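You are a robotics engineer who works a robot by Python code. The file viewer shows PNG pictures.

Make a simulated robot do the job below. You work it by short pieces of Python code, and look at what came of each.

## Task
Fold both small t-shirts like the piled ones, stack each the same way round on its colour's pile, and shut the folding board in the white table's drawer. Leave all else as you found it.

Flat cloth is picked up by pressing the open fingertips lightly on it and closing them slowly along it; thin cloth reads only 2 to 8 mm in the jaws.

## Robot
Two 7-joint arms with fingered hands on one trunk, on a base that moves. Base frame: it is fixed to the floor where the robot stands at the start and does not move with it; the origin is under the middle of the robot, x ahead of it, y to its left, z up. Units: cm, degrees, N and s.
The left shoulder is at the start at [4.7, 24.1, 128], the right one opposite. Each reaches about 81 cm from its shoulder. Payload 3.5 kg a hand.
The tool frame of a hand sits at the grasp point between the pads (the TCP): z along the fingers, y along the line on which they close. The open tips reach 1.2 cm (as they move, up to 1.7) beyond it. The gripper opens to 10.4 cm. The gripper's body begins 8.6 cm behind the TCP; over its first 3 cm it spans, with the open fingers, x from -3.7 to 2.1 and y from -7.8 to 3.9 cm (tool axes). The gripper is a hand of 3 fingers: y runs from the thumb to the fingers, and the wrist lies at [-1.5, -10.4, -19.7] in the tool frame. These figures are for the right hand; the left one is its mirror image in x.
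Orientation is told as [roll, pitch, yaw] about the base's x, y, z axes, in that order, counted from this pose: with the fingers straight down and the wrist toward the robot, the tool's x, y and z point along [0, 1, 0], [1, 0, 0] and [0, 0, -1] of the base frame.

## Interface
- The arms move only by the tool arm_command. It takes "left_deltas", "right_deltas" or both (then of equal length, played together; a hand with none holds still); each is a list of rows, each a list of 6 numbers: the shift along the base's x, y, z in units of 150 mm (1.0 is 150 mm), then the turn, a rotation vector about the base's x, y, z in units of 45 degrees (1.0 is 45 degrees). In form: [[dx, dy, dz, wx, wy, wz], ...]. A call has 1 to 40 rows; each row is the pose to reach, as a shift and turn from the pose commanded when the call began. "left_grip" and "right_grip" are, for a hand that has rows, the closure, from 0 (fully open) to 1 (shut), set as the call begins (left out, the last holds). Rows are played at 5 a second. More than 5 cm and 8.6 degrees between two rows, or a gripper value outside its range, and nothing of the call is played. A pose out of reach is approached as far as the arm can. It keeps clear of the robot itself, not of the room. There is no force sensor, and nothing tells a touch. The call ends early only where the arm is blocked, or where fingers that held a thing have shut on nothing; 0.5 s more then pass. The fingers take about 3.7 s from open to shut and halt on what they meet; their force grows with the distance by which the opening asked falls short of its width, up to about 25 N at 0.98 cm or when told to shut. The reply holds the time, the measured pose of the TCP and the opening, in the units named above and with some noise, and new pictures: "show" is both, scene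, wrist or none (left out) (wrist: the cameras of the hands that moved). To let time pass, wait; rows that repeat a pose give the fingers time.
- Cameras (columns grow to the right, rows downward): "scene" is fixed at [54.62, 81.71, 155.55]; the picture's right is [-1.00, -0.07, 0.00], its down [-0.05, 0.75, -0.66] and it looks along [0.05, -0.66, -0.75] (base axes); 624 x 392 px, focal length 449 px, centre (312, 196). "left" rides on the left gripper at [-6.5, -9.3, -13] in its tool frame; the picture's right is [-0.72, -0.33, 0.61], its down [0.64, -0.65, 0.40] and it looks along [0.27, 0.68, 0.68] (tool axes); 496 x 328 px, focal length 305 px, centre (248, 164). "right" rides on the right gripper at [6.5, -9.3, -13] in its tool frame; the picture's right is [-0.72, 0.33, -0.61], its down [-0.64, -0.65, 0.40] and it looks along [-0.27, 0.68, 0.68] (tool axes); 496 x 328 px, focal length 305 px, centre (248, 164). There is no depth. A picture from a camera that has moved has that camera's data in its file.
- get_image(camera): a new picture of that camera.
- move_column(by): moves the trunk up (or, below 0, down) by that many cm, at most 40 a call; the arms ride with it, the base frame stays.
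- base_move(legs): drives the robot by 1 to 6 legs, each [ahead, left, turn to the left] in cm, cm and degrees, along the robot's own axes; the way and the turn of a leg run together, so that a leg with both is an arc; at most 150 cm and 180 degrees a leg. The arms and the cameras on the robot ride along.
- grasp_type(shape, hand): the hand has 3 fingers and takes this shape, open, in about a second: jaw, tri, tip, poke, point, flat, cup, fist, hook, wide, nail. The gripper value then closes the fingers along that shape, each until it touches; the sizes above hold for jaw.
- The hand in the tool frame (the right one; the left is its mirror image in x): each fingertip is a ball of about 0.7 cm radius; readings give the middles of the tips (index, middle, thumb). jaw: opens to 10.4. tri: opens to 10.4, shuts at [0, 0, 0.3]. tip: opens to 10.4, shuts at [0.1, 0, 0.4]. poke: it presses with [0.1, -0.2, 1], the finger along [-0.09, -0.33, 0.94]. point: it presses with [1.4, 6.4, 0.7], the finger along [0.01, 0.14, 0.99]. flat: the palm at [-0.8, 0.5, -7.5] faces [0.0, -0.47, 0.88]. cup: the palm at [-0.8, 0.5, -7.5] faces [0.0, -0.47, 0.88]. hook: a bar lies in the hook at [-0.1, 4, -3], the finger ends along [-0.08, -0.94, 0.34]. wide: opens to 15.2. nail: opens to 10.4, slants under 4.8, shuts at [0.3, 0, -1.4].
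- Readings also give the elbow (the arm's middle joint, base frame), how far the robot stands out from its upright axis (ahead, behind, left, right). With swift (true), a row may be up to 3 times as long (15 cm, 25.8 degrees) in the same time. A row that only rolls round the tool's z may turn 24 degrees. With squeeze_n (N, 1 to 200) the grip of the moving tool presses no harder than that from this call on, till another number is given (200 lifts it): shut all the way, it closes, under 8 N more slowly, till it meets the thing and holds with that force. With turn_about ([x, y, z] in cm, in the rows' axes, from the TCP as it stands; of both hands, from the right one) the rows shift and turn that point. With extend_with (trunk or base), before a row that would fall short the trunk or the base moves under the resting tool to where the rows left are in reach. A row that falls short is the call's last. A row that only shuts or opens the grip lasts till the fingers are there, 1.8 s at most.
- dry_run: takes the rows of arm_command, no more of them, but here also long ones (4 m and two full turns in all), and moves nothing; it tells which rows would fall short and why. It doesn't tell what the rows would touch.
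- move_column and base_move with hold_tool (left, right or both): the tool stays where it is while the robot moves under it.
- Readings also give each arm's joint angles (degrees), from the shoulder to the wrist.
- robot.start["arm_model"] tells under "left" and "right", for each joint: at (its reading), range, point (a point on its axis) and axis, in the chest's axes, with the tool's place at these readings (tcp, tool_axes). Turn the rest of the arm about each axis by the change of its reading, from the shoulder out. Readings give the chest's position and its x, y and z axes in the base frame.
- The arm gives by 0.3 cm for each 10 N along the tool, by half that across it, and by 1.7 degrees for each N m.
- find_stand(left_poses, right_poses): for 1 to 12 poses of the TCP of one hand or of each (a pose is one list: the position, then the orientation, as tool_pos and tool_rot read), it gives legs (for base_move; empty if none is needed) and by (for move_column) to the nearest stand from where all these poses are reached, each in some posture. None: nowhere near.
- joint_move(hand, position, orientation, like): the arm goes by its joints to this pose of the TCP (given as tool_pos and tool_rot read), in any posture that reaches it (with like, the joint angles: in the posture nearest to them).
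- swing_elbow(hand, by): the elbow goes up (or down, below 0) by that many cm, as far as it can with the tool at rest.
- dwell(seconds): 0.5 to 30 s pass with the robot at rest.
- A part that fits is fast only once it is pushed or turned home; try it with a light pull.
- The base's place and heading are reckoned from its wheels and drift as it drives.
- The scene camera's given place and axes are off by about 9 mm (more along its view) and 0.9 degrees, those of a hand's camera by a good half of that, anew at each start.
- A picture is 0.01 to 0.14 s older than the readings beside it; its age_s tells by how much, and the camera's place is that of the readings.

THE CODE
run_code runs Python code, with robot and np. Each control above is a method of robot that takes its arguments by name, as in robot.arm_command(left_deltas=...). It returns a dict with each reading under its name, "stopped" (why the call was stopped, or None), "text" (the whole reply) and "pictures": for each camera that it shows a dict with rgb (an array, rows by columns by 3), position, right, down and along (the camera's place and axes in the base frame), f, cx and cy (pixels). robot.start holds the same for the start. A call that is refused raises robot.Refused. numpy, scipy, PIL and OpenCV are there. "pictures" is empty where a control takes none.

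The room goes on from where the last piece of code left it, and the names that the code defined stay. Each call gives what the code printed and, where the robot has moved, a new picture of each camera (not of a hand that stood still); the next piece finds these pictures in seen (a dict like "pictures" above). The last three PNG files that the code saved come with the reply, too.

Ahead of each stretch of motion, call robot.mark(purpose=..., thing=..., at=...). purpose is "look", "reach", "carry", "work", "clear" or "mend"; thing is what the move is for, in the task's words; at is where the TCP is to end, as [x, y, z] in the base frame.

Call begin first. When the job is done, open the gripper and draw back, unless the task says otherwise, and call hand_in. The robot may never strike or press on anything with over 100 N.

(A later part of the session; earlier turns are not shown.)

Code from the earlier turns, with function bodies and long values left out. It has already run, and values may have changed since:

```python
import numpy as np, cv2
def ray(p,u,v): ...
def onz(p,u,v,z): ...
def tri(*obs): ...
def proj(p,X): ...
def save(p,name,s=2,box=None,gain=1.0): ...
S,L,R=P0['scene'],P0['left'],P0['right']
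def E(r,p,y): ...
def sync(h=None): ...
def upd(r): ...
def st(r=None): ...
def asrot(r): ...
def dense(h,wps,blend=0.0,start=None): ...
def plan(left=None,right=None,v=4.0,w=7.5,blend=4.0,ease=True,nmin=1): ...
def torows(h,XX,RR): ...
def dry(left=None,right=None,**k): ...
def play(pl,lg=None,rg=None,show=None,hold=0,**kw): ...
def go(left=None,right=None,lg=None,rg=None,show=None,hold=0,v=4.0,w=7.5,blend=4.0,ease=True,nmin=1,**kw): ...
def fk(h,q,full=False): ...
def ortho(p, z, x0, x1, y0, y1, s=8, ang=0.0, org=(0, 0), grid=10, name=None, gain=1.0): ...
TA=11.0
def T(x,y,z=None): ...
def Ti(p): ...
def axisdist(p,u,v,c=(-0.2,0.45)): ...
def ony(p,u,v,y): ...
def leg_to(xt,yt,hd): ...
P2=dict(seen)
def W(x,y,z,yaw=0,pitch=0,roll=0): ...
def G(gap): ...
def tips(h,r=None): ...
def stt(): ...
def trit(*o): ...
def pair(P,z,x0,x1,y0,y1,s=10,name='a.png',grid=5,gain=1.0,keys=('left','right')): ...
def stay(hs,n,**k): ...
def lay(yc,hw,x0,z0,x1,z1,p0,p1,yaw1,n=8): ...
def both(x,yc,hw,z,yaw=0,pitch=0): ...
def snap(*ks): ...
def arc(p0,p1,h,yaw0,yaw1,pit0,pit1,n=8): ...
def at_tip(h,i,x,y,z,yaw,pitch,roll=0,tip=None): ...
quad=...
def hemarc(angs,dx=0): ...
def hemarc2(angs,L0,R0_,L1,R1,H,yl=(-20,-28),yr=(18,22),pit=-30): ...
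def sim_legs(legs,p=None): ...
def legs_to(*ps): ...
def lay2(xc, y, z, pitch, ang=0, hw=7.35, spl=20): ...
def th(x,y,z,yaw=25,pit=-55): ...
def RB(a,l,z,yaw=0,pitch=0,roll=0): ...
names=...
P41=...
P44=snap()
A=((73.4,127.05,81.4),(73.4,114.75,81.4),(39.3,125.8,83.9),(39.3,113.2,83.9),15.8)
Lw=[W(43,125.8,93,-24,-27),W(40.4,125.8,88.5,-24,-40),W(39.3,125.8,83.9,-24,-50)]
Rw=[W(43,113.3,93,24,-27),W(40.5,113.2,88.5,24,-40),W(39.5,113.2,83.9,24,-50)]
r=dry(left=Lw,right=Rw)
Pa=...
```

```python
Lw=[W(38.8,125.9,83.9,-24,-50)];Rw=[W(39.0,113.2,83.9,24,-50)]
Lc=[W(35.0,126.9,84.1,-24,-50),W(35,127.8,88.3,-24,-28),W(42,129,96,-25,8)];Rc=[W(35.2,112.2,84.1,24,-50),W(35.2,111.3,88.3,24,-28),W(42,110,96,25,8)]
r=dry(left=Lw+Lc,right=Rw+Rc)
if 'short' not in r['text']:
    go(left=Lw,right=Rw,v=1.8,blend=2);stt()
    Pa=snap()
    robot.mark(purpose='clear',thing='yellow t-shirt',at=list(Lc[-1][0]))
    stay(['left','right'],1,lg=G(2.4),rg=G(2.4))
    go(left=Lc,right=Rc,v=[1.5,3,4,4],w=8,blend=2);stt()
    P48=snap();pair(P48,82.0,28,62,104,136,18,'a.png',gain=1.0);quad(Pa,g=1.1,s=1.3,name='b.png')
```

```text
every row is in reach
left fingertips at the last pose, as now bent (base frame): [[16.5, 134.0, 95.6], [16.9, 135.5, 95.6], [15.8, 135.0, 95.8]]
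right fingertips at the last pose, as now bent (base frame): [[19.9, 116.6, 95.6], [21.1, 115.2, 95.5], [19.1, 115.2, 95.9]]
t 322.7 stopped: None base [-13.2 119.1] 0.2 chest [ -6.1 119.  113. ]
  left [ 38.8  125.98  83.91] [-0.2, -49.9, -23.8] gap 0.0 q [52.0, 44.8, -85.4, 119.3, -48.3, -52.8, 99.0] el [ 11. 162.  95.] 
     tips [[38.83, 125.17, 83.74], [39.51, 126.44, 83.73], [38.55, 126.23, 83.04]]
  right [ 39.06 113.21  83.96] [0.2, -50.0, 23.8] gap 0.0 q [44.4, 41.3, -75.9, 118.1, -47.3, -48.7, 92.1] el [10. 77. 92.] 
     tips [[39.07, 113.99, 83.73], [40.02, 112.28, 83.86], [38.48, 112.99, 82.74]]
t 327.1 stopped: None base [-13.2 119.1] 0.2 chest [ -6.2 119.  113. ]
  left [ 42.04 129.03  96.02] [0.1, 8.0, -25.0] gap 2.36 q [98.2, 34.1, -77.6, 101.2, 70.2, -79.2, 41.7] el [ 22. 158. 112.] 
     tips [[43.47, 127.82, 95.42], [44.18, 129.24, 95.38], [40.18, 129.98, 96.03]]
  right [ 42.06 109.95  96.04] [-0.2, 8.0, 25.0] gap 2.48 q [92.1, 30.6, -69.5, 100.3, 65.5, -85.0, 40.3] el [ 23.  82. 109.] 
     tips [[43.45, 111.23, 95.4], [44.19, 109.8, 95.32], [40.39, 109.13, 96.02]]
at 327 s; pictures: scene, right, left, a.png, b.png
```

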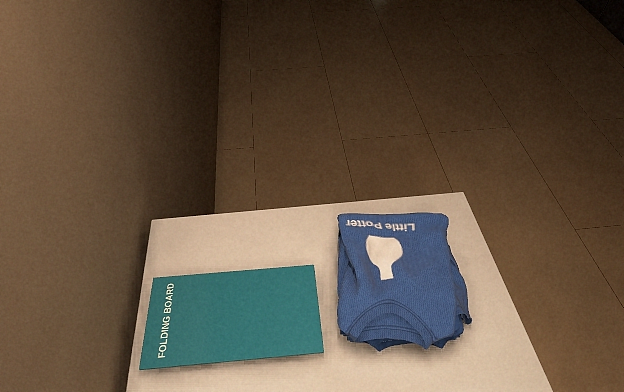

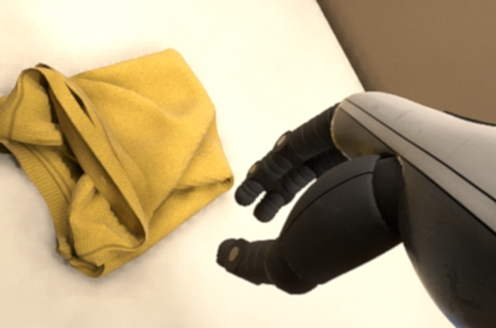

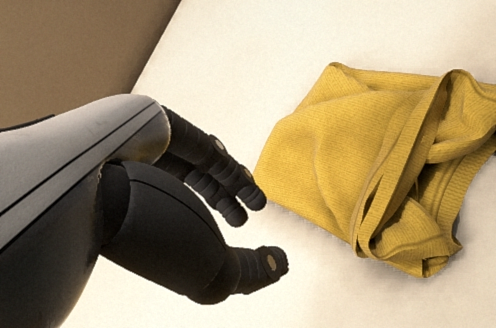

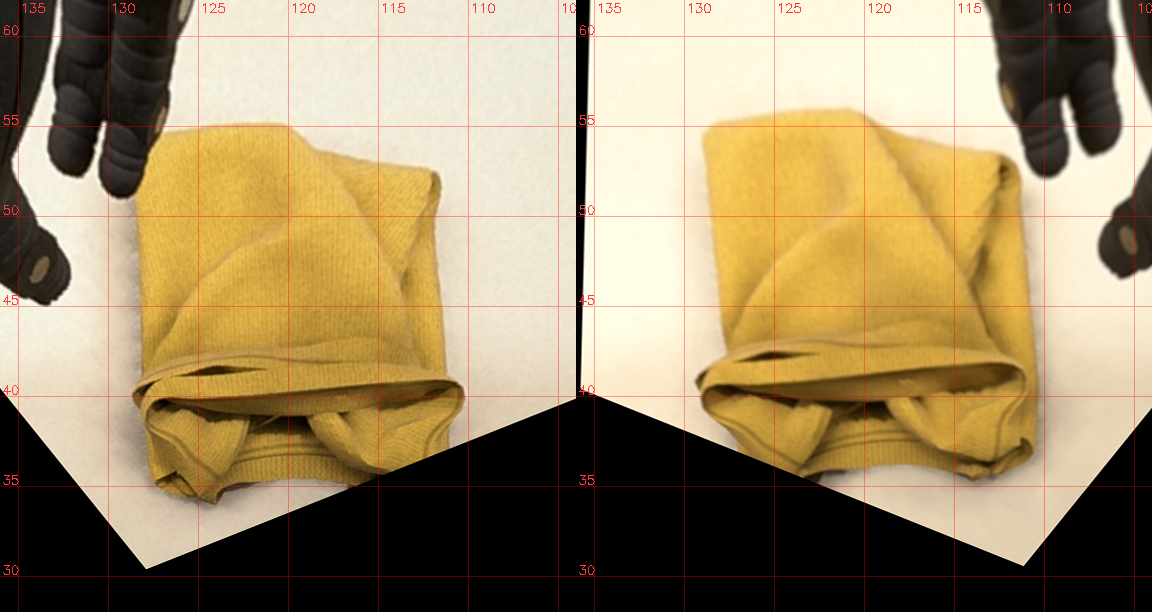

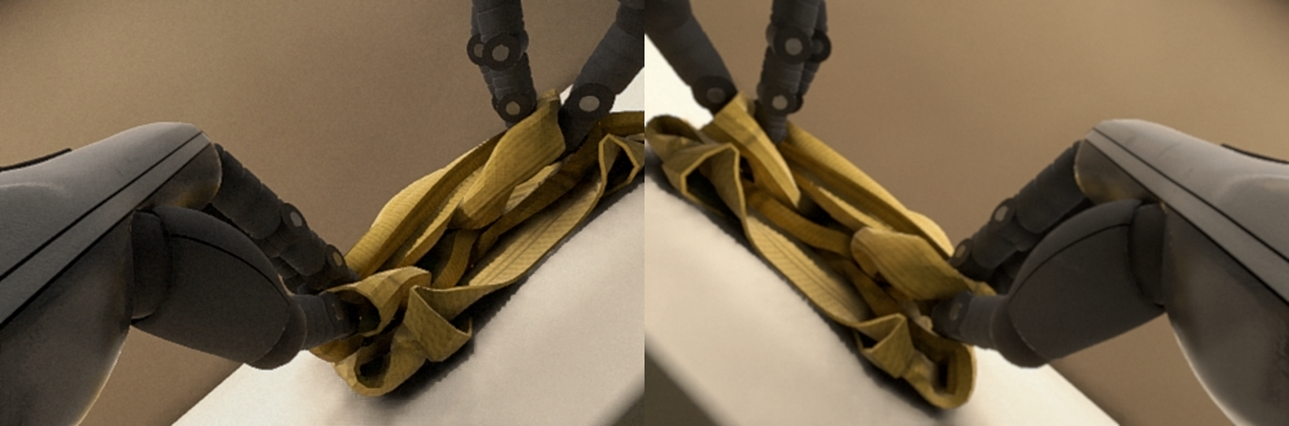

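```python
save(P44['right'],'a.png',7,box=(210,55,370,230));save(P44['left'],'b.png',4,box=(230,170,496,328))
cands=[]
for k in names+['P41','P42','P43','P44','P45','P46','P47','P48']:
    Pk=globals()[k]
    for h in ('left','right'):
        if h in Pk:
            p=Pk[h]
            try:
                uv=np.array([proj(p,T(x,y,84)) for x,y in ((34,155),(55,155),(34,173),(55,173))])[:,:2]
                d=[(T(x,y,84)-np.array(p['position']))@np.array(p['along']) for x,y in ((34,155),(55,155),(34,173),(55,173))]
                ins=[(0<u<496 and 0<v<328 and dd>0) for (u,v),dd in zip(uv,d)]
                if sum(ins)>=1: print(k,h,Ti(p['position']).round(0),uv.round(0).tolist(),ins)
            except Exception as e: print(k,h,e)
for h in ('left','right'):
    p={'left':L,'right':R}[h];print(h,Ti(p['position']).round(0))
```

```text
P1 left [ 48.  42. 124.] [[131.0, 287.0], [166.0, 233.0], [121.0, 275.0], [152.0, 228.0]] [np.True_, np.True_, np.True_, np.True_]
P2 left [ 45. 119. 124.] [[282.0, 360.0], [352.0, 242.0], [234.0, 302.0], [290.0, 216.0]] [np.False_, np.True_, np.True_, np.True_]
Pa right [ 22. 113.  85.] [[-305.0, -240.0], [1.0, 3.0], [-440.0, -357.0], [-86.0, -71.0]] [np.False_, np.True_, np.False_, np.False_]
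P28 left [ 46.   4. 125.] [[47.0, 193.0], [71.0, 149.0], [38.0, 187.0], [59.0, 147.0]] [np.True_, np.True_, np.True_, np.True_]
P29 left [ 41.  26. 114.] [[246.0, 201.0], [281.0, 167.0], [242.0, 193.0], [272.0, 163.0]] [np.True_, np.True_, np.True_, np.True_]
P29 right [ 52.  26. 114.] [[207.0, 160.0], [242.0, 194.0], [217.0, 158.0], [247.0, 188.0]] [np.True_, np.True_, np.True_, np.True_]
P30 left [41.  4. 93.] [[242.0, 196.0], [274.0, 168.0], [242.0, 193.0], [270.0, 168.0]] [np.True_, np.True_, np.True_, np.True_]
P30 right [53.  5. 93.] [[216.0, 163.0], [247.0, 191.0], [220.0, 164.0], [248.0, 189.0]] [np.True_, np.True_, np.True_, np.True_]
P31 left [ 36.  12. 116.] [[74.0, 43.0], [102.0, -3.0], [65.0, 36.0], [90.0, -5.0]] [np.True_, np.False_, np.True_, np.False_]
P31 right [ 56.  12. 116.] [[389.0, -8.0], [417.0, 38.0], [401.0, -10.0], [426.0, 32.0]] [np.False_, np.True_, np.False_, np.True_]
P41 left [ 43. 130. 123.] [[300.0, 410.0], [212.0, 261.0], [202.0, 474.0], [140.0, 327.0]] [np.False_, np.True_, np.False_, np.True_]
P42 right [ 36.  89. 103.] [[271.0, -54.0], [344.0, 29.0], [288.0, -72.0], [348.0, -1.0]] [np.False_, np.True_, np.False_, np.False_]
P44 left [ 39. 156. 114.] [[594.0, 344.0], [321.0, 189.0], [437.0, 593.0], [233.0, 331.0]] [np.False_, np.True_, np.False_, np.False_]
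P44 right [ 38. 127. 114.] [[235.0, 100.0], [320.0, 228.0], [305.0, 62.0], [370.0, 165.0]] [np.True_, np.True_, np.True_, np.True_]
left [ 25.  22. 106.]
right [ 42.   5. 125.]
at 327 s; pictures: a.png, b.png
```

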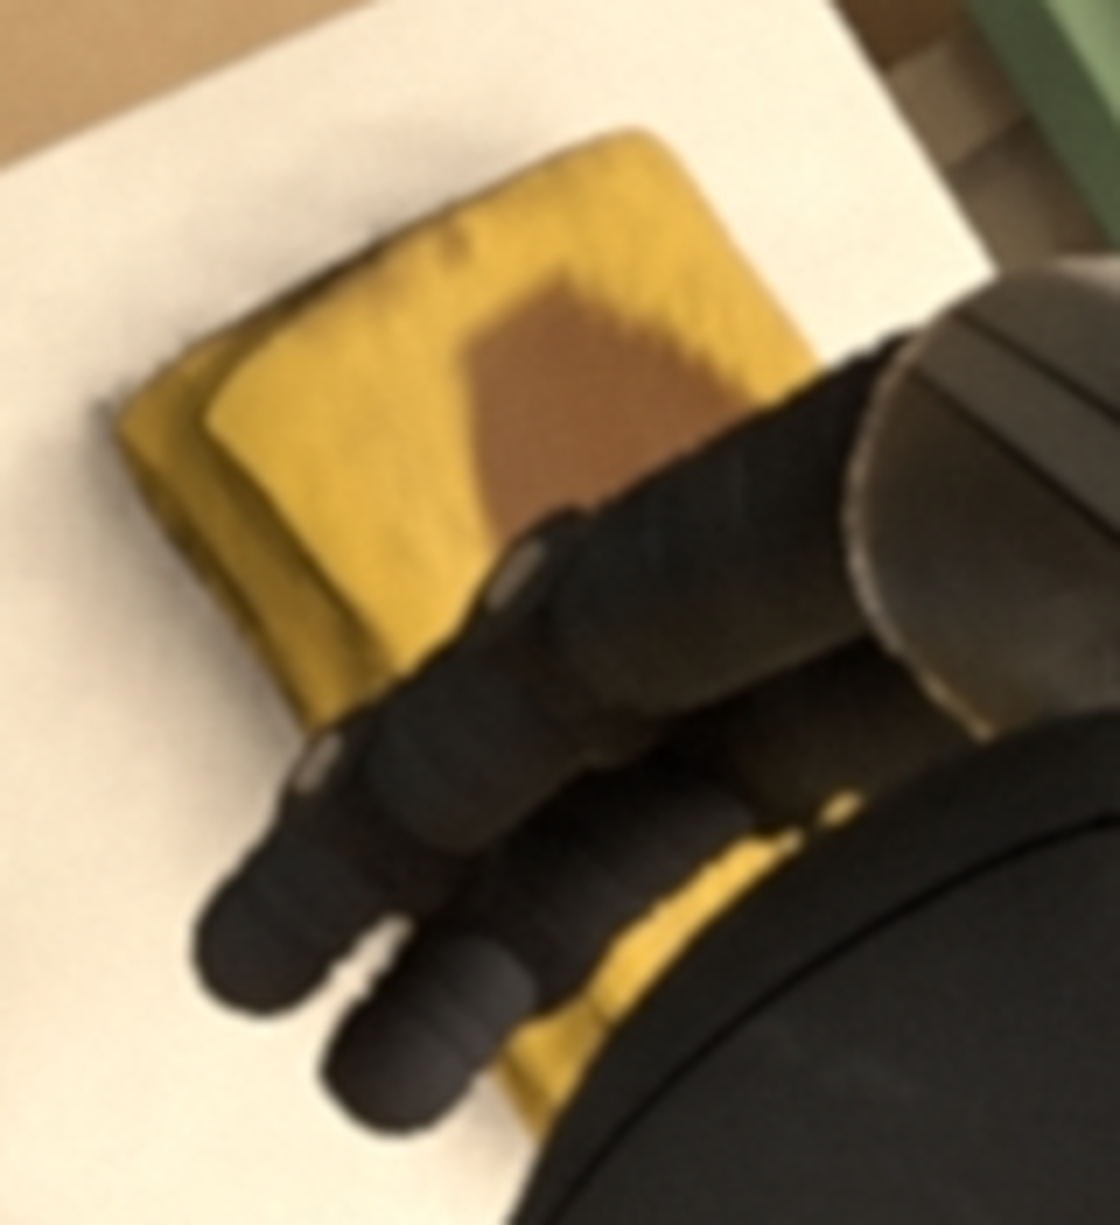

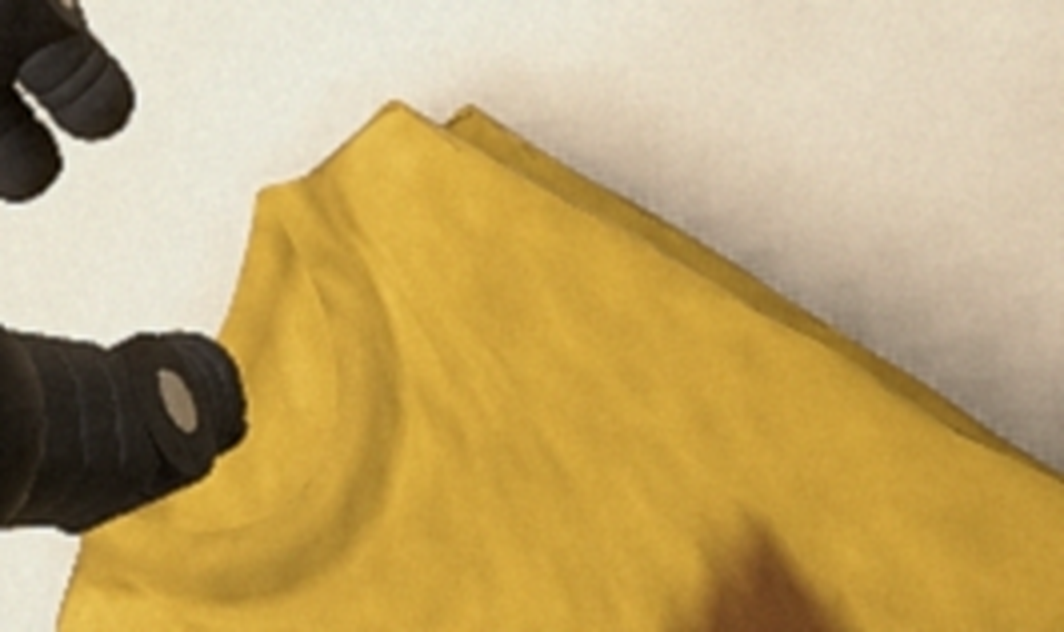

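```python
from PIL import Image
def multi(ps,z,x0,x1,y0,y1,s,name,gain=1.0):
    ims=[]
    for p in ps:
        ortho(p,z,x0,x1,y0,y1,s,ang=TA,grid=5,name='tmp_.png',gain=gain);ims.append(np.array(Image.open('tmp_.png').convert('RGB')))
    Image.fromarray(np.hstack(ims)).save(name)
    import os;os.remove('tmp_.png')
multi([P2['left'],P44['left'],P44['right']],84.5,28,62,149,178,14,'a.png')
save(P2['left'],'b.png',5,box=(210,195,380,328));save(P41['left'],'c.png',5,box=(120,240,300,328))
```

```text
at 327 s; pictures: a.png, b.png, c.png
```

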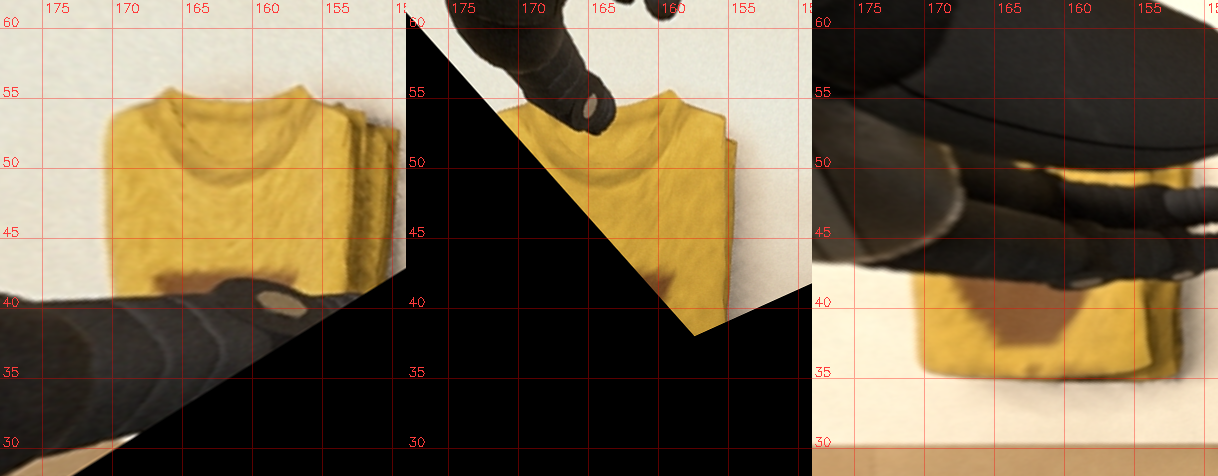

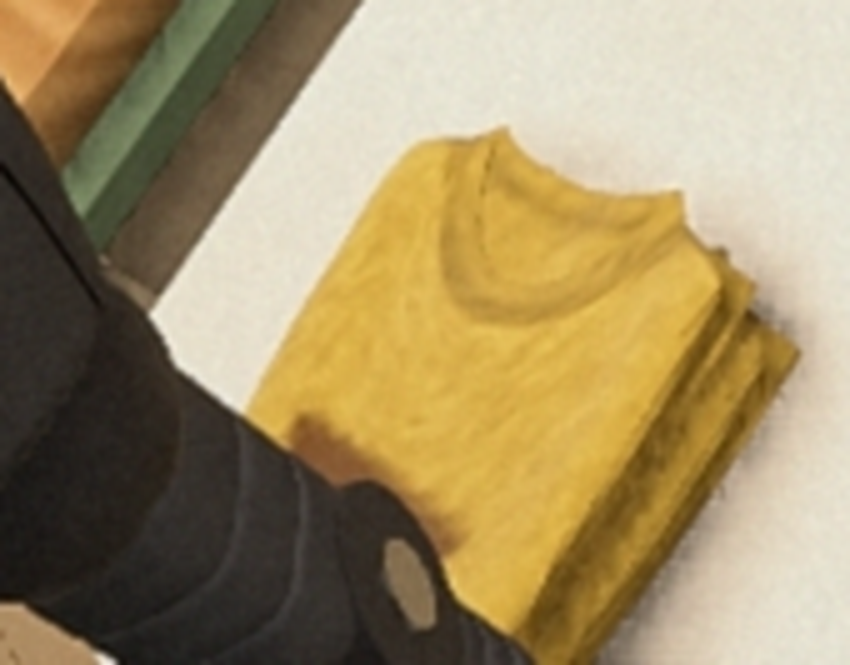

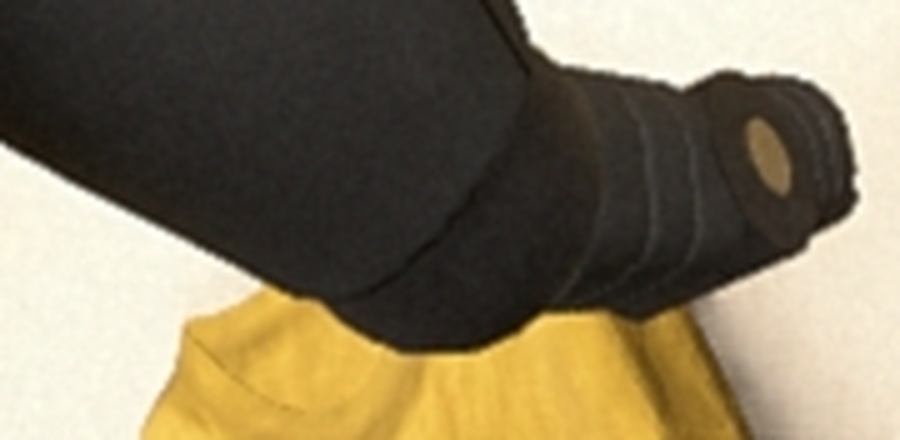

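```python
Lw=[W(52.8,126.8,88.5,-23,4),W(54.4,126.2,85,-23,3),W(54.4,126.2,81.05,-23,3)];Rw=[W(51.2,113.6,88.5,23,4),W(52.7,114.4,85,23,3),W(52.7,114.4,81.05,23,3)]
r=dry(left=Lw,right=Rw)
if 'short' not in r['text']:
    robot.mark(purpose='reach',thing='yellow t-shirt',at=list(Lw[-1][0]))
    go(left=Lw,right=Rw,v=[4,4,3,1.3],blend=2.5,lg=G(3.8),rg=G(3.8));stt()
    Pa=snap();quad(Pa,g=1.1,s=1.3)
```

```text
every row is in reach
left fingertips at the last pose, as now bent (base frame): [[31.1, 133.4, 80.5], [31.4, 135.0, 80.5], [27.4, 134.7, 80.9]]
right fingertips at the last pose, as now bent (base frame): [[31.2, 123.9, 80.5], [32.1, 122.5, 80.5], [28.3, 121.3, 80.8]]
t 329.4 stopped: None base [-13.2 119.1] 0.2 chest [ -6.3 119.  113.1]
  left [ 54.43 126.13  81.42] [-0.1, 3.1, -23.0] gap 3.8 q [85.2, 15.5, -82.2, 59.5, 60.8, -53.8, 25.9] el [ 25. 148. 105.] 
     tips [[56.53, 124.61, 80.88], [57.17, 126.18, 80.76], [51.86, 127.22, 81.29]]
  right [ 52.79 114.51  81.47] [-0.2, 2.8, 23.1] gap 3.84 q [81.4, 13.5, -76.3, 63.8, 52.6, -58.6, 29.6] el [ 24.  91. 103.] 
     tips [[54.77, 116.06, 80.92], [55.55, 114.51, 80.91], [50.3, 113.42, 81.31]]
at 329 s; pictures: scene, right, left, a.png
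```

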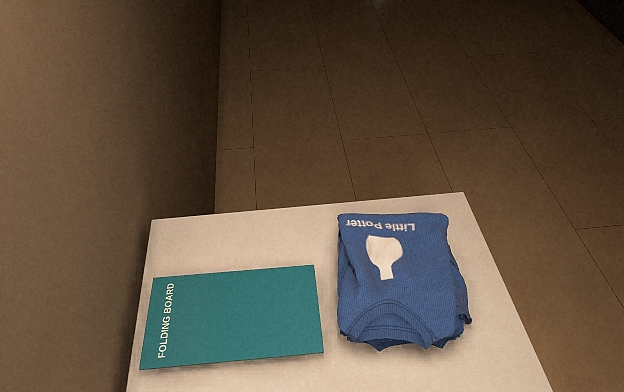

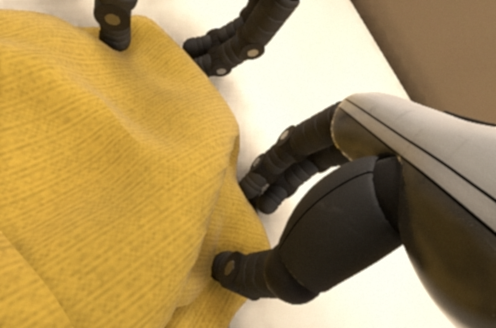

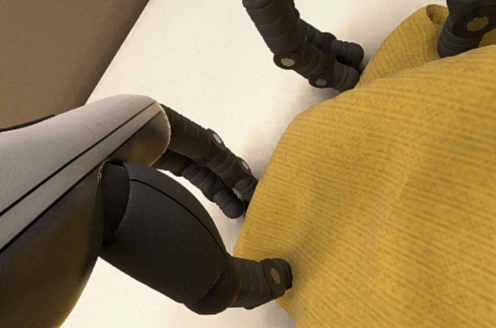

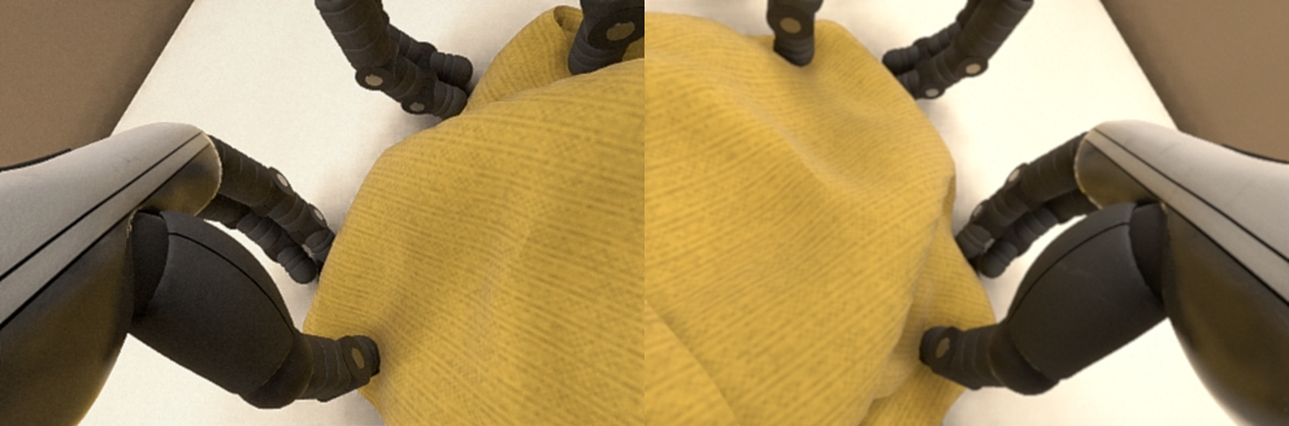

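```python
go(left=[W(53.1,126.7,81.05,-23,3)],right=[W(51.4,113.9,81.05,23,3)],lg=1,rg=1,nmin=6,ease=False,hold=4);stt()
Pa=snap()
pts=[(52.3,86.5,1.7,0.3),(49.5,93,1.3,0.8),(45,98.5,0.8,1.2),(41.5,103,0.3,1.4),(41.5,109,0,1.4)]
Lw=[W(x,126.7,z,-22,0) for x,z,dx,dz in pts];Rw=[W(x-dx,113.7,z-dz,22,0) for x,z,dx,dz in pts]
r=dry(left=Lw,right=Rw)
if 'short' not in r['text']:
    robot.mark(purpose='carry',thing='yellow t-shirt',at=list(T(37.3,170.5,86.5)))
    go(left=Lw,right=Rw,v=2.2,blend=3);stt()
    Pb=snap();quad(Pa,Pb,g=1.1,s=1.3)
```

```text
t 331.9 stopped: None base [-13.2 119.1] 0.2 chest [ -6.3 119.  113.1]
  left [ 53.19 126.51  81.57] [-0.2, 2.9, -23.0] gap 0.0 q [84.7, 18.6, -82.4, 65.8, 59.0, -54.8, 29.4] el [ 24. 150. 105.] 
     tips [[53.15, 125.72, 81.1], [53.89, 127.46, 81.07], [51.74, 127.11, 81.2]]
  right [ 51.53 114.05  81.56] [-0.1, 2.6, 23.1] gap 0.0 q [80.6, 16.4, -76.4, 69.8, 51.1, -60.0, 32.6] el [ 24.  89. 103.] 
     tips [[51.85, 115.06, 81.12], [52.39, 113.14, 81.01], [50.32, 113.52, 81.29]]
every row is in reach
left fingertips at the last pose, as now bent (base frame): [[16.7, 131.6, 108.6], [17.1, 133.6, 108.5], [15.1, 132.6, 108.6]]
right fingertips at the last pose, as now bent (base frame): [[19.3, 120.5, 107.2], [20.2, 118.6, 107.1], [18.1, 118.9, 107.3]]
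t 336.1 stopped: None base [-13.2 119.1] 0.2 chest [ -6.2 119.  113.1]
  left [ 41.49 126.57 108.94] [-0.3, 0.2, -22.0] gap 0.0 q [110.2, 30.2, -70.7, 100.6, 74.6, -87.1, 47.4] el [ 23. 156. 118.] 
     tips [[41.5, 125.78, 108.48], [42.24, 127.63, 108.42], [40.18, 127.08, 108.42]]
  right [ 41.52 113.89 107.57] [0.3, -0.1, 22.1] gap 0.0 q [102.4, 24.1, -63.2, 100.0, 66.6, -92.8, 47.7] el [ 24.  85. 114.] 
     tips [[41.8, 114.68, 107.1], [42.36, 112.66, 107.15], [40.39, 113.26, 107.19]]
at 336 s; pictures: scene, right, left, a.png
```

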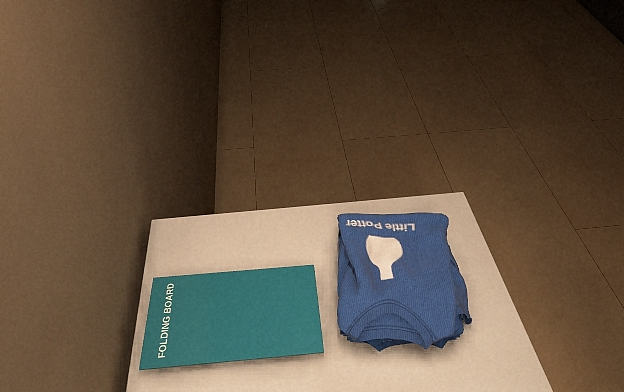

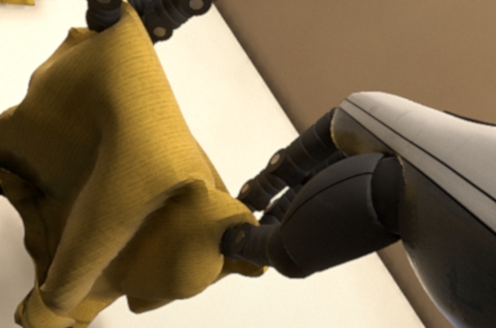

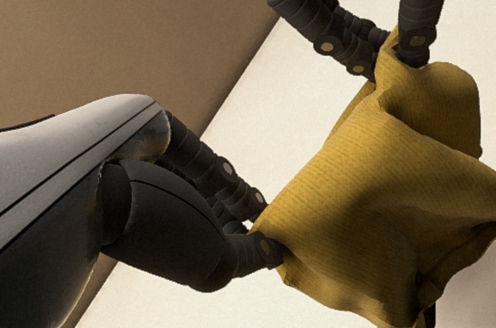

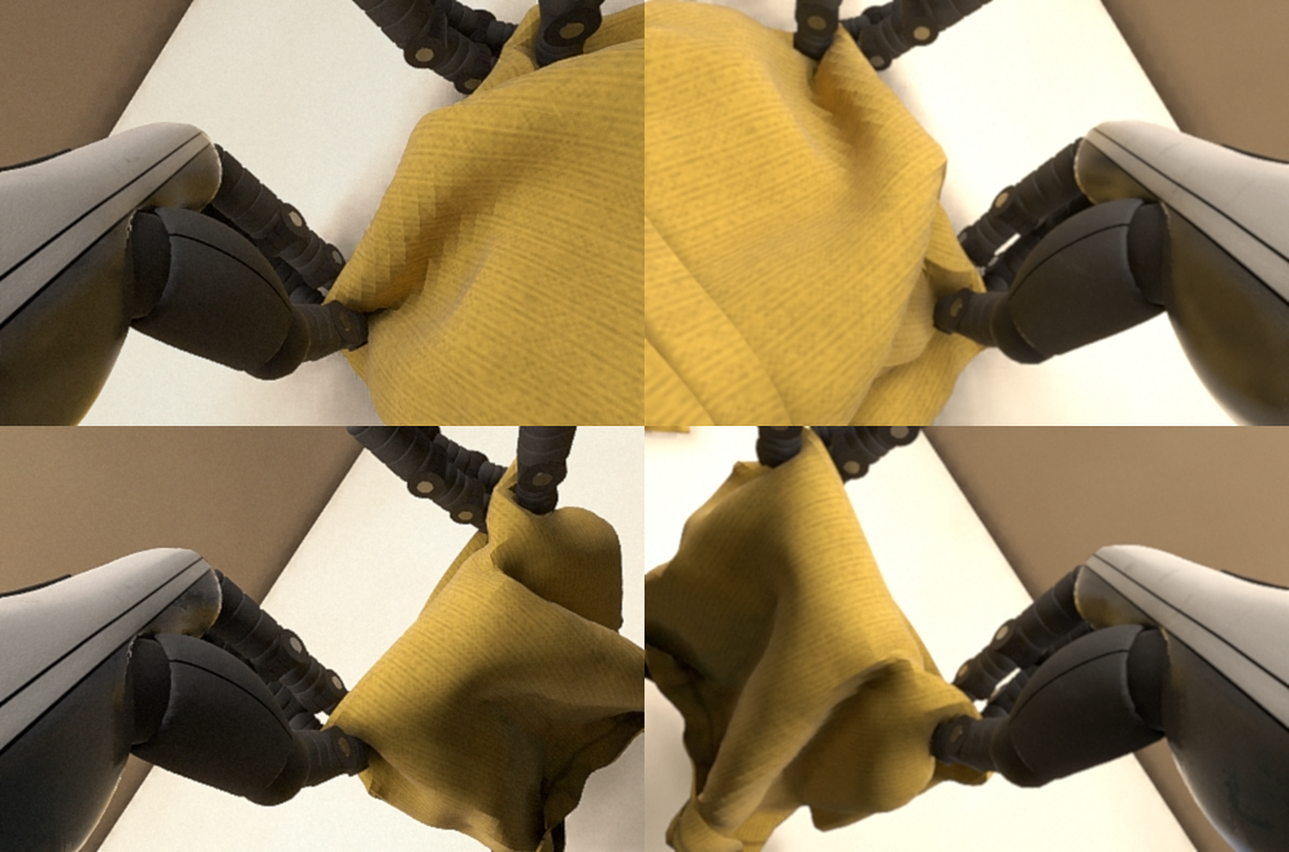

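```python
import cv2
from scipy.ndimage import uniform_filter, gaussian_filter
def rays(p,step=1):
    H_,W_=p['rgb'].shape[:2];u,v=np.meshgrid(np.arange(W_),np.arange(H_))
    return (np.array(p['along'])[None,None]+((u-p['cx'])/p['f'])[...,None]*np.array(p['right'])+((v-p['cy'])/p['f'])[...,None]*np.array(p['down']))
def projv(p,X):
    d=X-np.array(p['position']);z=d@np.array(p['along']);return p['cx']+p['f']*(d@np.array(p['right']))/z,p['cy']+p['f']*(d@np.array(p['down']))/z,z
def Tv(X):
    c,s=np.cos(np.radians(TA)),np.sin(np.radians(TA));return np.stack([c*X[...,0]-s*X[...,1],s*X[...,0]+c*X[...,1],X[...,2]],-1)
def Tiv(X):
    c,s=np.cos(np.radians(TA)),np.sin(np.radians(TA));return np.stack([c*X[...,0]+s*X[...,1],-s*X[...,0]+c*X[...,1],X[...,2]],-1)
def vert(p,x,y0,y1,z0,z1,s=20,gain=1.3):
    ys=np.arange(y1,y0,-1/s);zs=np.arange(z1,z0,-1/s);Y,Z=np.meshgrid(ys,zs)
    u,v,d=projv(p,Tv(np.stack([np.full_like(Y,x),Y,Z],-1)))
    im=cv2.remap(p['rgb'],u.astype('f4'),v.astype('f4'),cv2.INTER_CUBIC);im=np.clip(im*gain,0,255).astype('u1').copy()
    for y in range(int(np.ceil(y0/5))*5,int(y1),5): c=int((y1-y)*s);cv2.line(im,(c,0),(c,im.shape[0]),(255,0,0),1);cv2.putText(im,str(y),(c+2,14),0,.45,(255,0,0),1)
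    for z in range(int(np.ceil(z0/5))*5,int(z1),5): c=int((z1-z)*s);cv2.line(im,(0,c),(im.shape[1],c),(255,0,0),1);cv2.putText(im,str(z),(2,c-2),0,.45,(255,0,0),1)
    return im
P49=Pb
a=np.hstack([vert(P49[h],39.5,106,134,82,112,20,1.6) for h in ('left','right')]);Image.fromarray(a).save('a.png')
save(P49['left'],'b.png',3,box=(220,0,496,328),gain=1.8);save(P49['right'],'c.png',3,box=(0,0,290,328),gain=1.5)
print(Ti(P49['left']['position']),Ti(P49['right']['position']))
```

```text
[ 30.38260272 124.02134757 121.9       ] [ 30.48668984 116.3811142  120.58      ]
at 336 s; pictures: a.png, b.png, c.png
```

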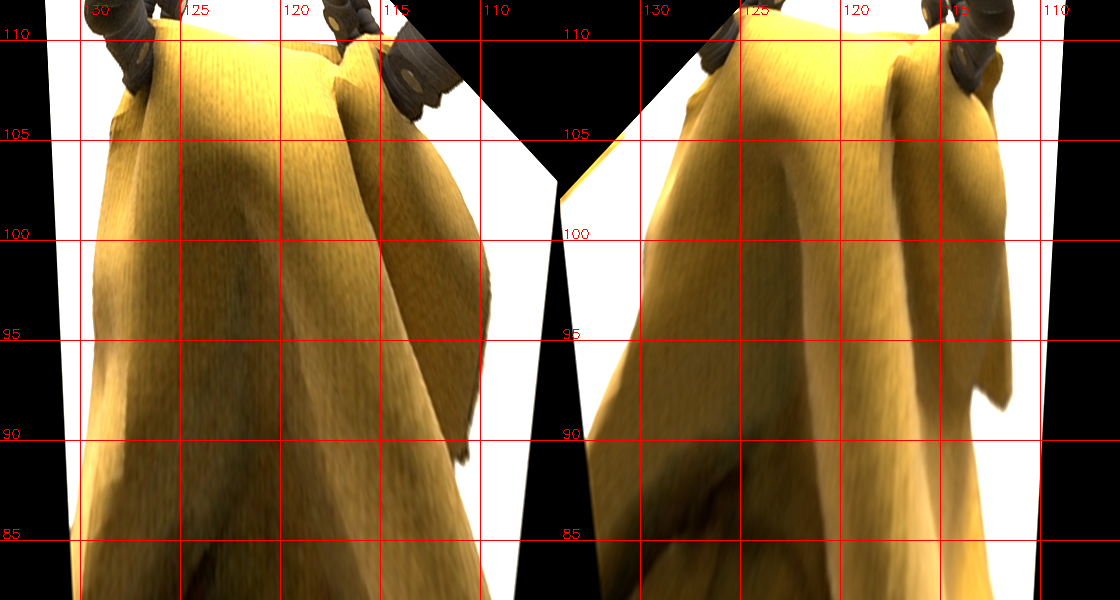

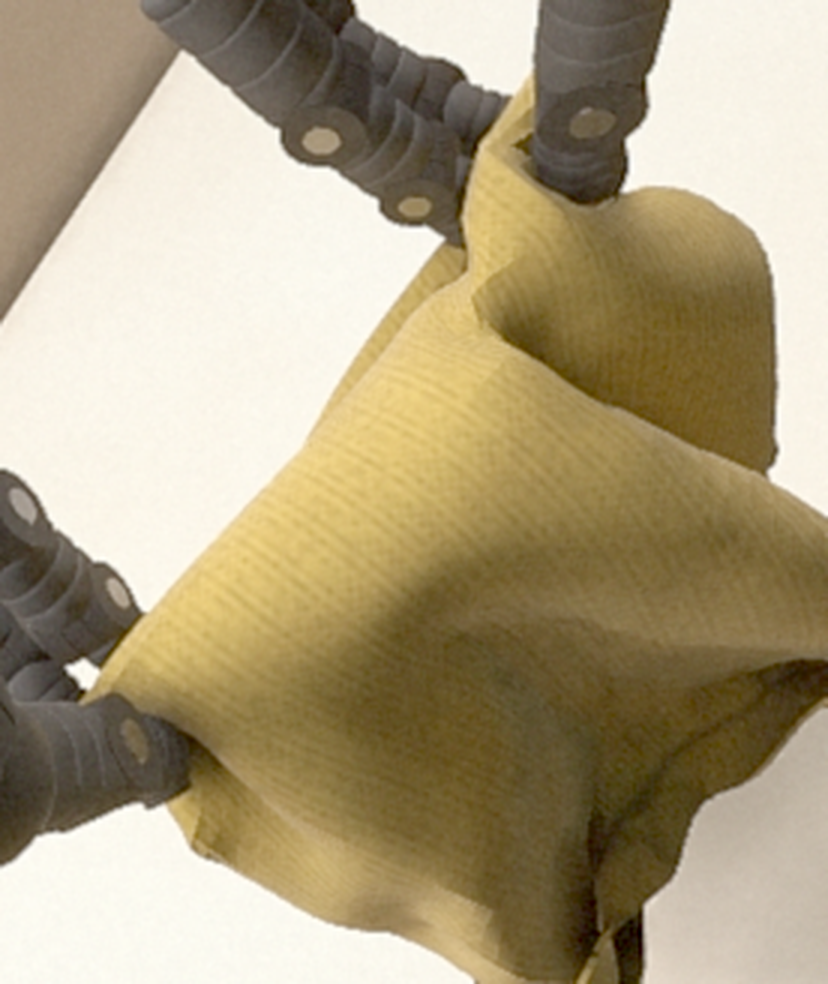

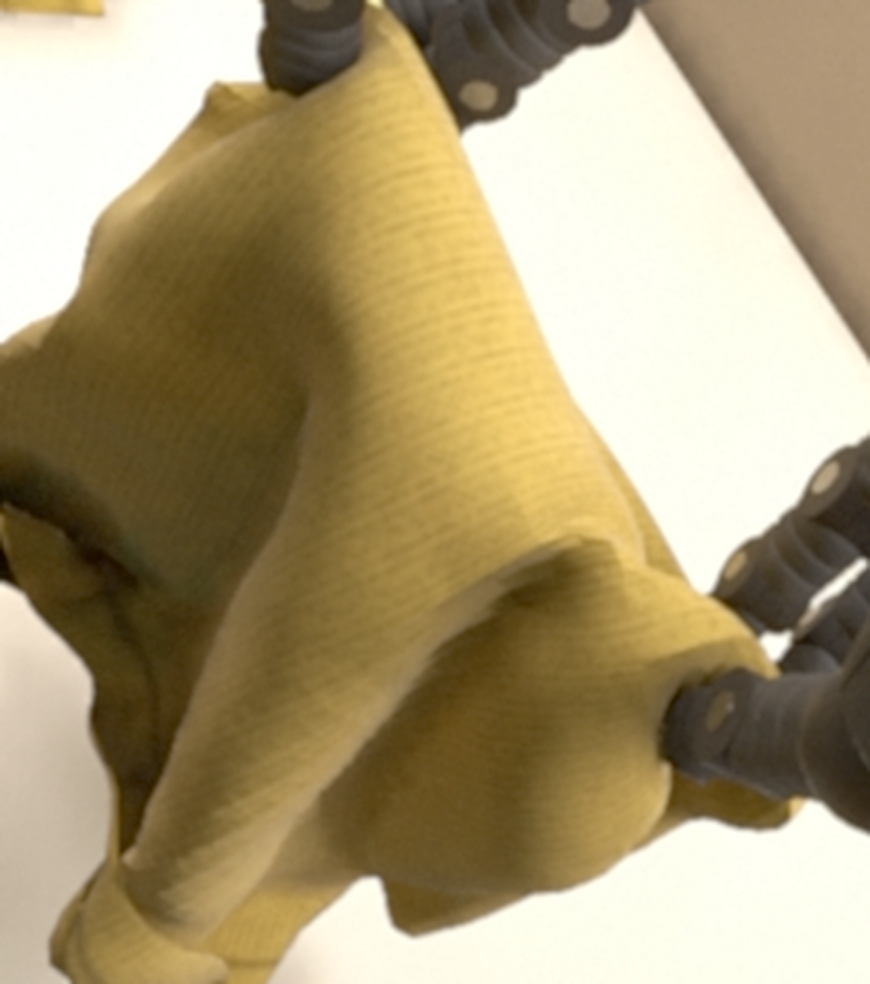

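```python
r=upd(robot.base_move(legs=legs_to((-13.2,163.2,0.2))));sync();stt()
Pa=snap()
def lay(x,z,p,dx,dz,yc=164.25,hw=6.5,yw=22): return W(x,yc+hw,z,-yw,p),W(x+dx,yc-hw,z-dz,yw,p)
Lw,Rw=zip(*[lay(49,109,-18,0,1.4),lay(55.5,107,-36,0,1.4)])
r=dry(left=list(Lw),right=list(Rw))
if 'short' not in r['text']:
    go(left=list(Lw),right=list(Rw),v=2.4,w=5,blend=4);stt()
    Pb=snap();quad(Pa,Pb,g=1.2,s=1.3);pair(Pa,83.6,28,62,148,180,16,'b.png')
```

```text
t 340.5 stopped: None base [-13.2 163.6] 0.1 chest [ -6.  163.4 113.1]
  left [ 41.68 171.04 108.96] [-0.3, 0.2, -22.0] gap 0.0 q [110.2, 30.2, -70.7, 100.5, 74.6, -87.1, 47.3] el [ 23. 200. 118.] 
     tips [[41.68, 170.25, 108.5], [42.43, 172.1, 108.44], [40.36, 171.55, 108.44]]
  right [ 41.73 158.35 107.6 ] [0.3, -0.1, 22.2] gap 0.0 q [102.4, 24.1, -63.2, 99.9, 66.6, -92.7, 47.6] el [ 25. 129. 114.] 
     tips [[42.0, 159.14, 107.13], [42.57, 157.12, 107.18], [40.6, 157.71, 107.22]]
every row is in reach
left fingertips at the last pose, as now bent (base frame): [[22.1, 177.4, 106.8], [22.6, 179.4, 106.8], [20.9, 178.4, 105.8]]
right fingertips at the last pose, as now bent (base frame): [[24.5, 166.3, 105.5], [25.4, 164.5, 105.4], [23.6, 164.9, 104.5]]
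t 343.4 stopped: None base [-13.2 163.6] 0.1 chest [ -6.  163.5 113.1]
  left [ 55.46 170.76 107.01] [0.3, -35.8, -22.2] gap 0.0 q [93.7, 34.2, -71.7, 97.9, 32.8, -50.9, 53.5] el [ 22. 202. 110.] 
     tips [[55.66, 169.9, 106.81], [56.44, 171.74, 106.78], [54.68, 171.06, 105.76]]
  right [ 55.47 157.88 105.63] [-0.1, -35.8, 21.9] gap 0.0 q [86.7, 29.6, -64.7, 97.2, 28.4, -54.3, 49.8] el [ 23. 127. 107.] 
     tips [[55.86, 158.7, 105.6], [56.53, 156.78, 105.37], [54.78, 157.51, 104.56]]
at 344 s; pictures: scene, right, left, a.png, b.png
```

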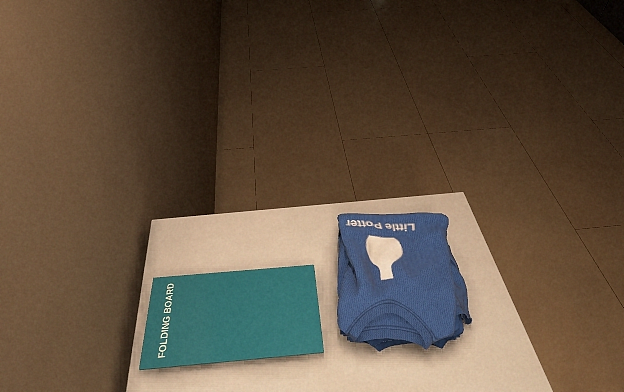

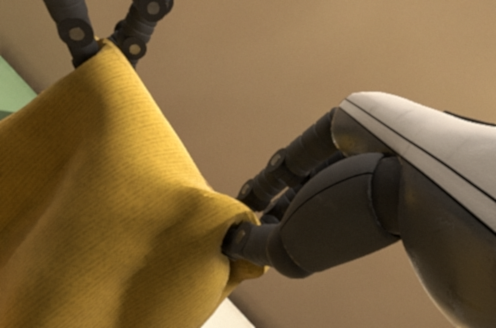

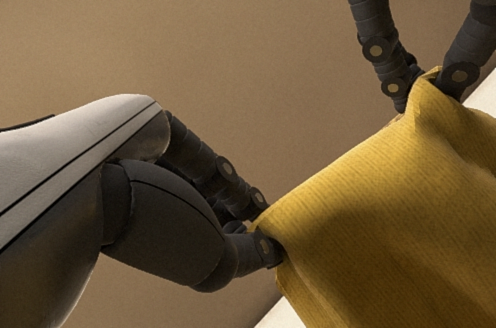

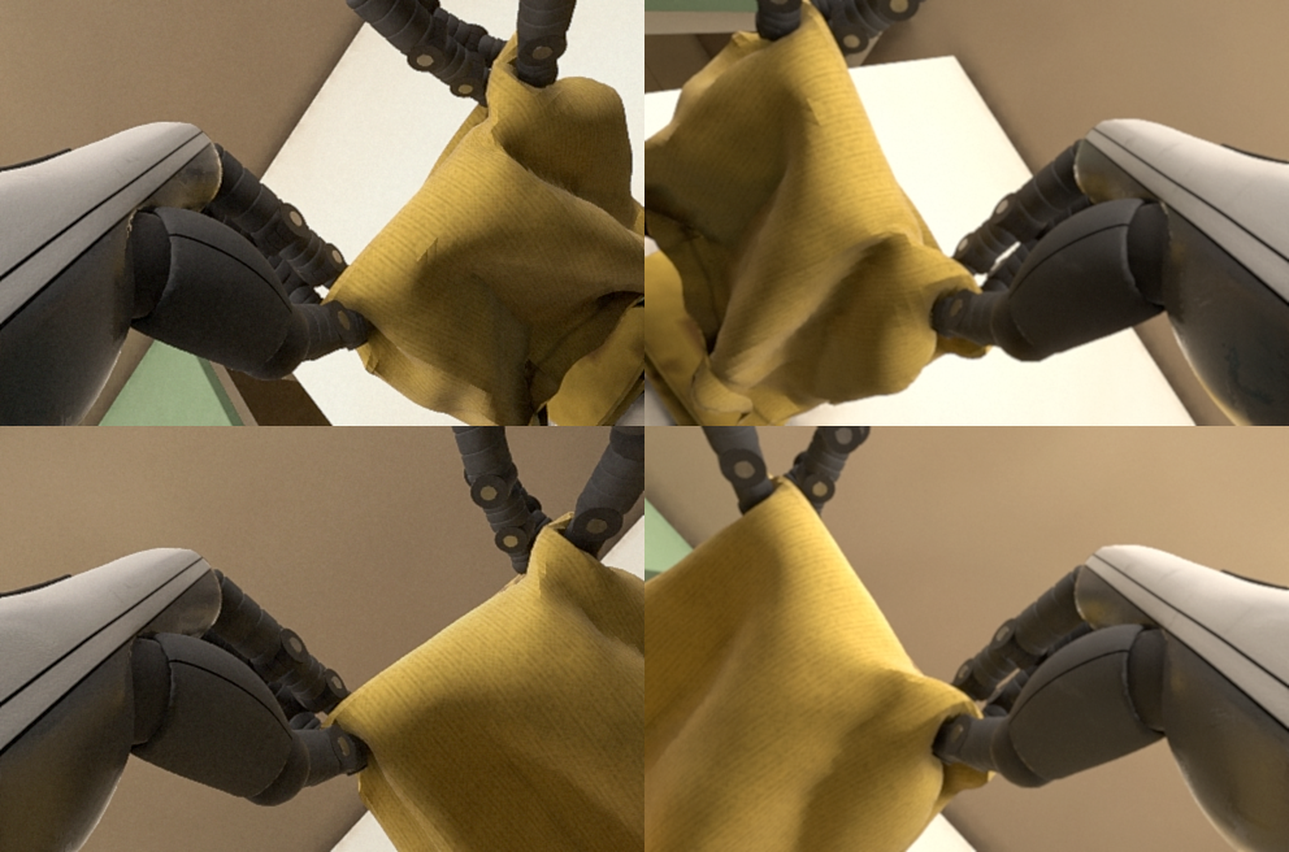

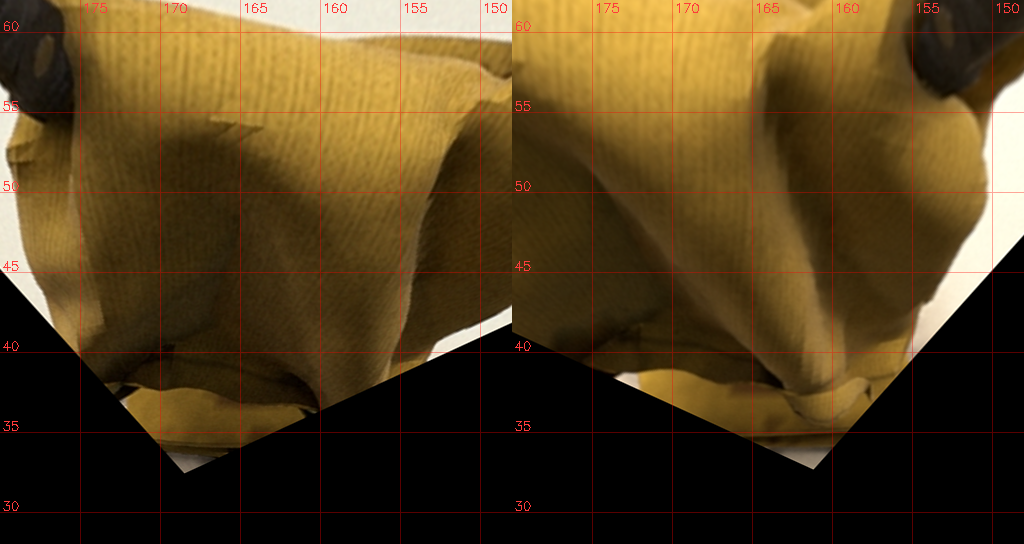

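```python
pts=[(55.6,103,-38,0.2,1.3),(51.5,99.2,-40,0.5,1.1),(46.5,95.2,-42,0.8,0.9),(41.8,91.5,-45,1.1,0.6),(38.6,88.6,-48,1.3,0.3)]
Lw,Rw=zip(*[lay(*p,yc=164.1) for p in pts])
e=lay(36.8,86.5,-50,1.4,0,yc=164.1)
r=dry(left=list(Lw)+[e[0]],right=list(Rw)+[e[1]])
if 'short' not in r['text']:
    go(left=list(Lw),right=list(Rw),v=2.0,blend=3);stt()
    Pa=snap();quad(Pa,g=1.2,s=1.3);pair(Pa,83.6,28,62,148,180,16,'b.png')
```

```text
every row is in reach
left fingertips at the last pose, as now bent (base frame): [[3.8, 173.7, 86.5], [4.3, 175.6, 86.4], [2.9, 174.6, 85.2]]
right fingertips at the last pose, as now bent (base frame): [[7.5, 162.8, 86.6], [8.6, 161.1, 86.4], [7.0, 161.7, 85.3]]
t 347.9 stopped: None base [-13.2 163.6] 0.1 chest [ -6.  163.4 113.1]
  left [ 38.59 170.62  88.58] [-0.2, -47.8, -21.9] gap 0.0 q [48.1, 44.8, -73.8, 128.1, -34.2, -55.1, 82.5] el [ 11. 207.  94.] 
     tips [[38.81, 169.74, 88.49], [39.6, 171.58, 88.46], [37.9, 170.84, 87.28]]
  right [ 39.89 157.67  88.33] [0.0, -48.1, 22.2] gap 0.0 q [41.9, 39.3, -65.4, 124.5, -32.6, -51.0, 75.3] el [ 10. 122.  92.] 
     tips [[40.26, 158.49, 88.44], [40.87, 156.49, 88.22], [39.34, 157.44, 87.26]]
at 348 s; pictures: scene, right, left, a.png, b.png
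```

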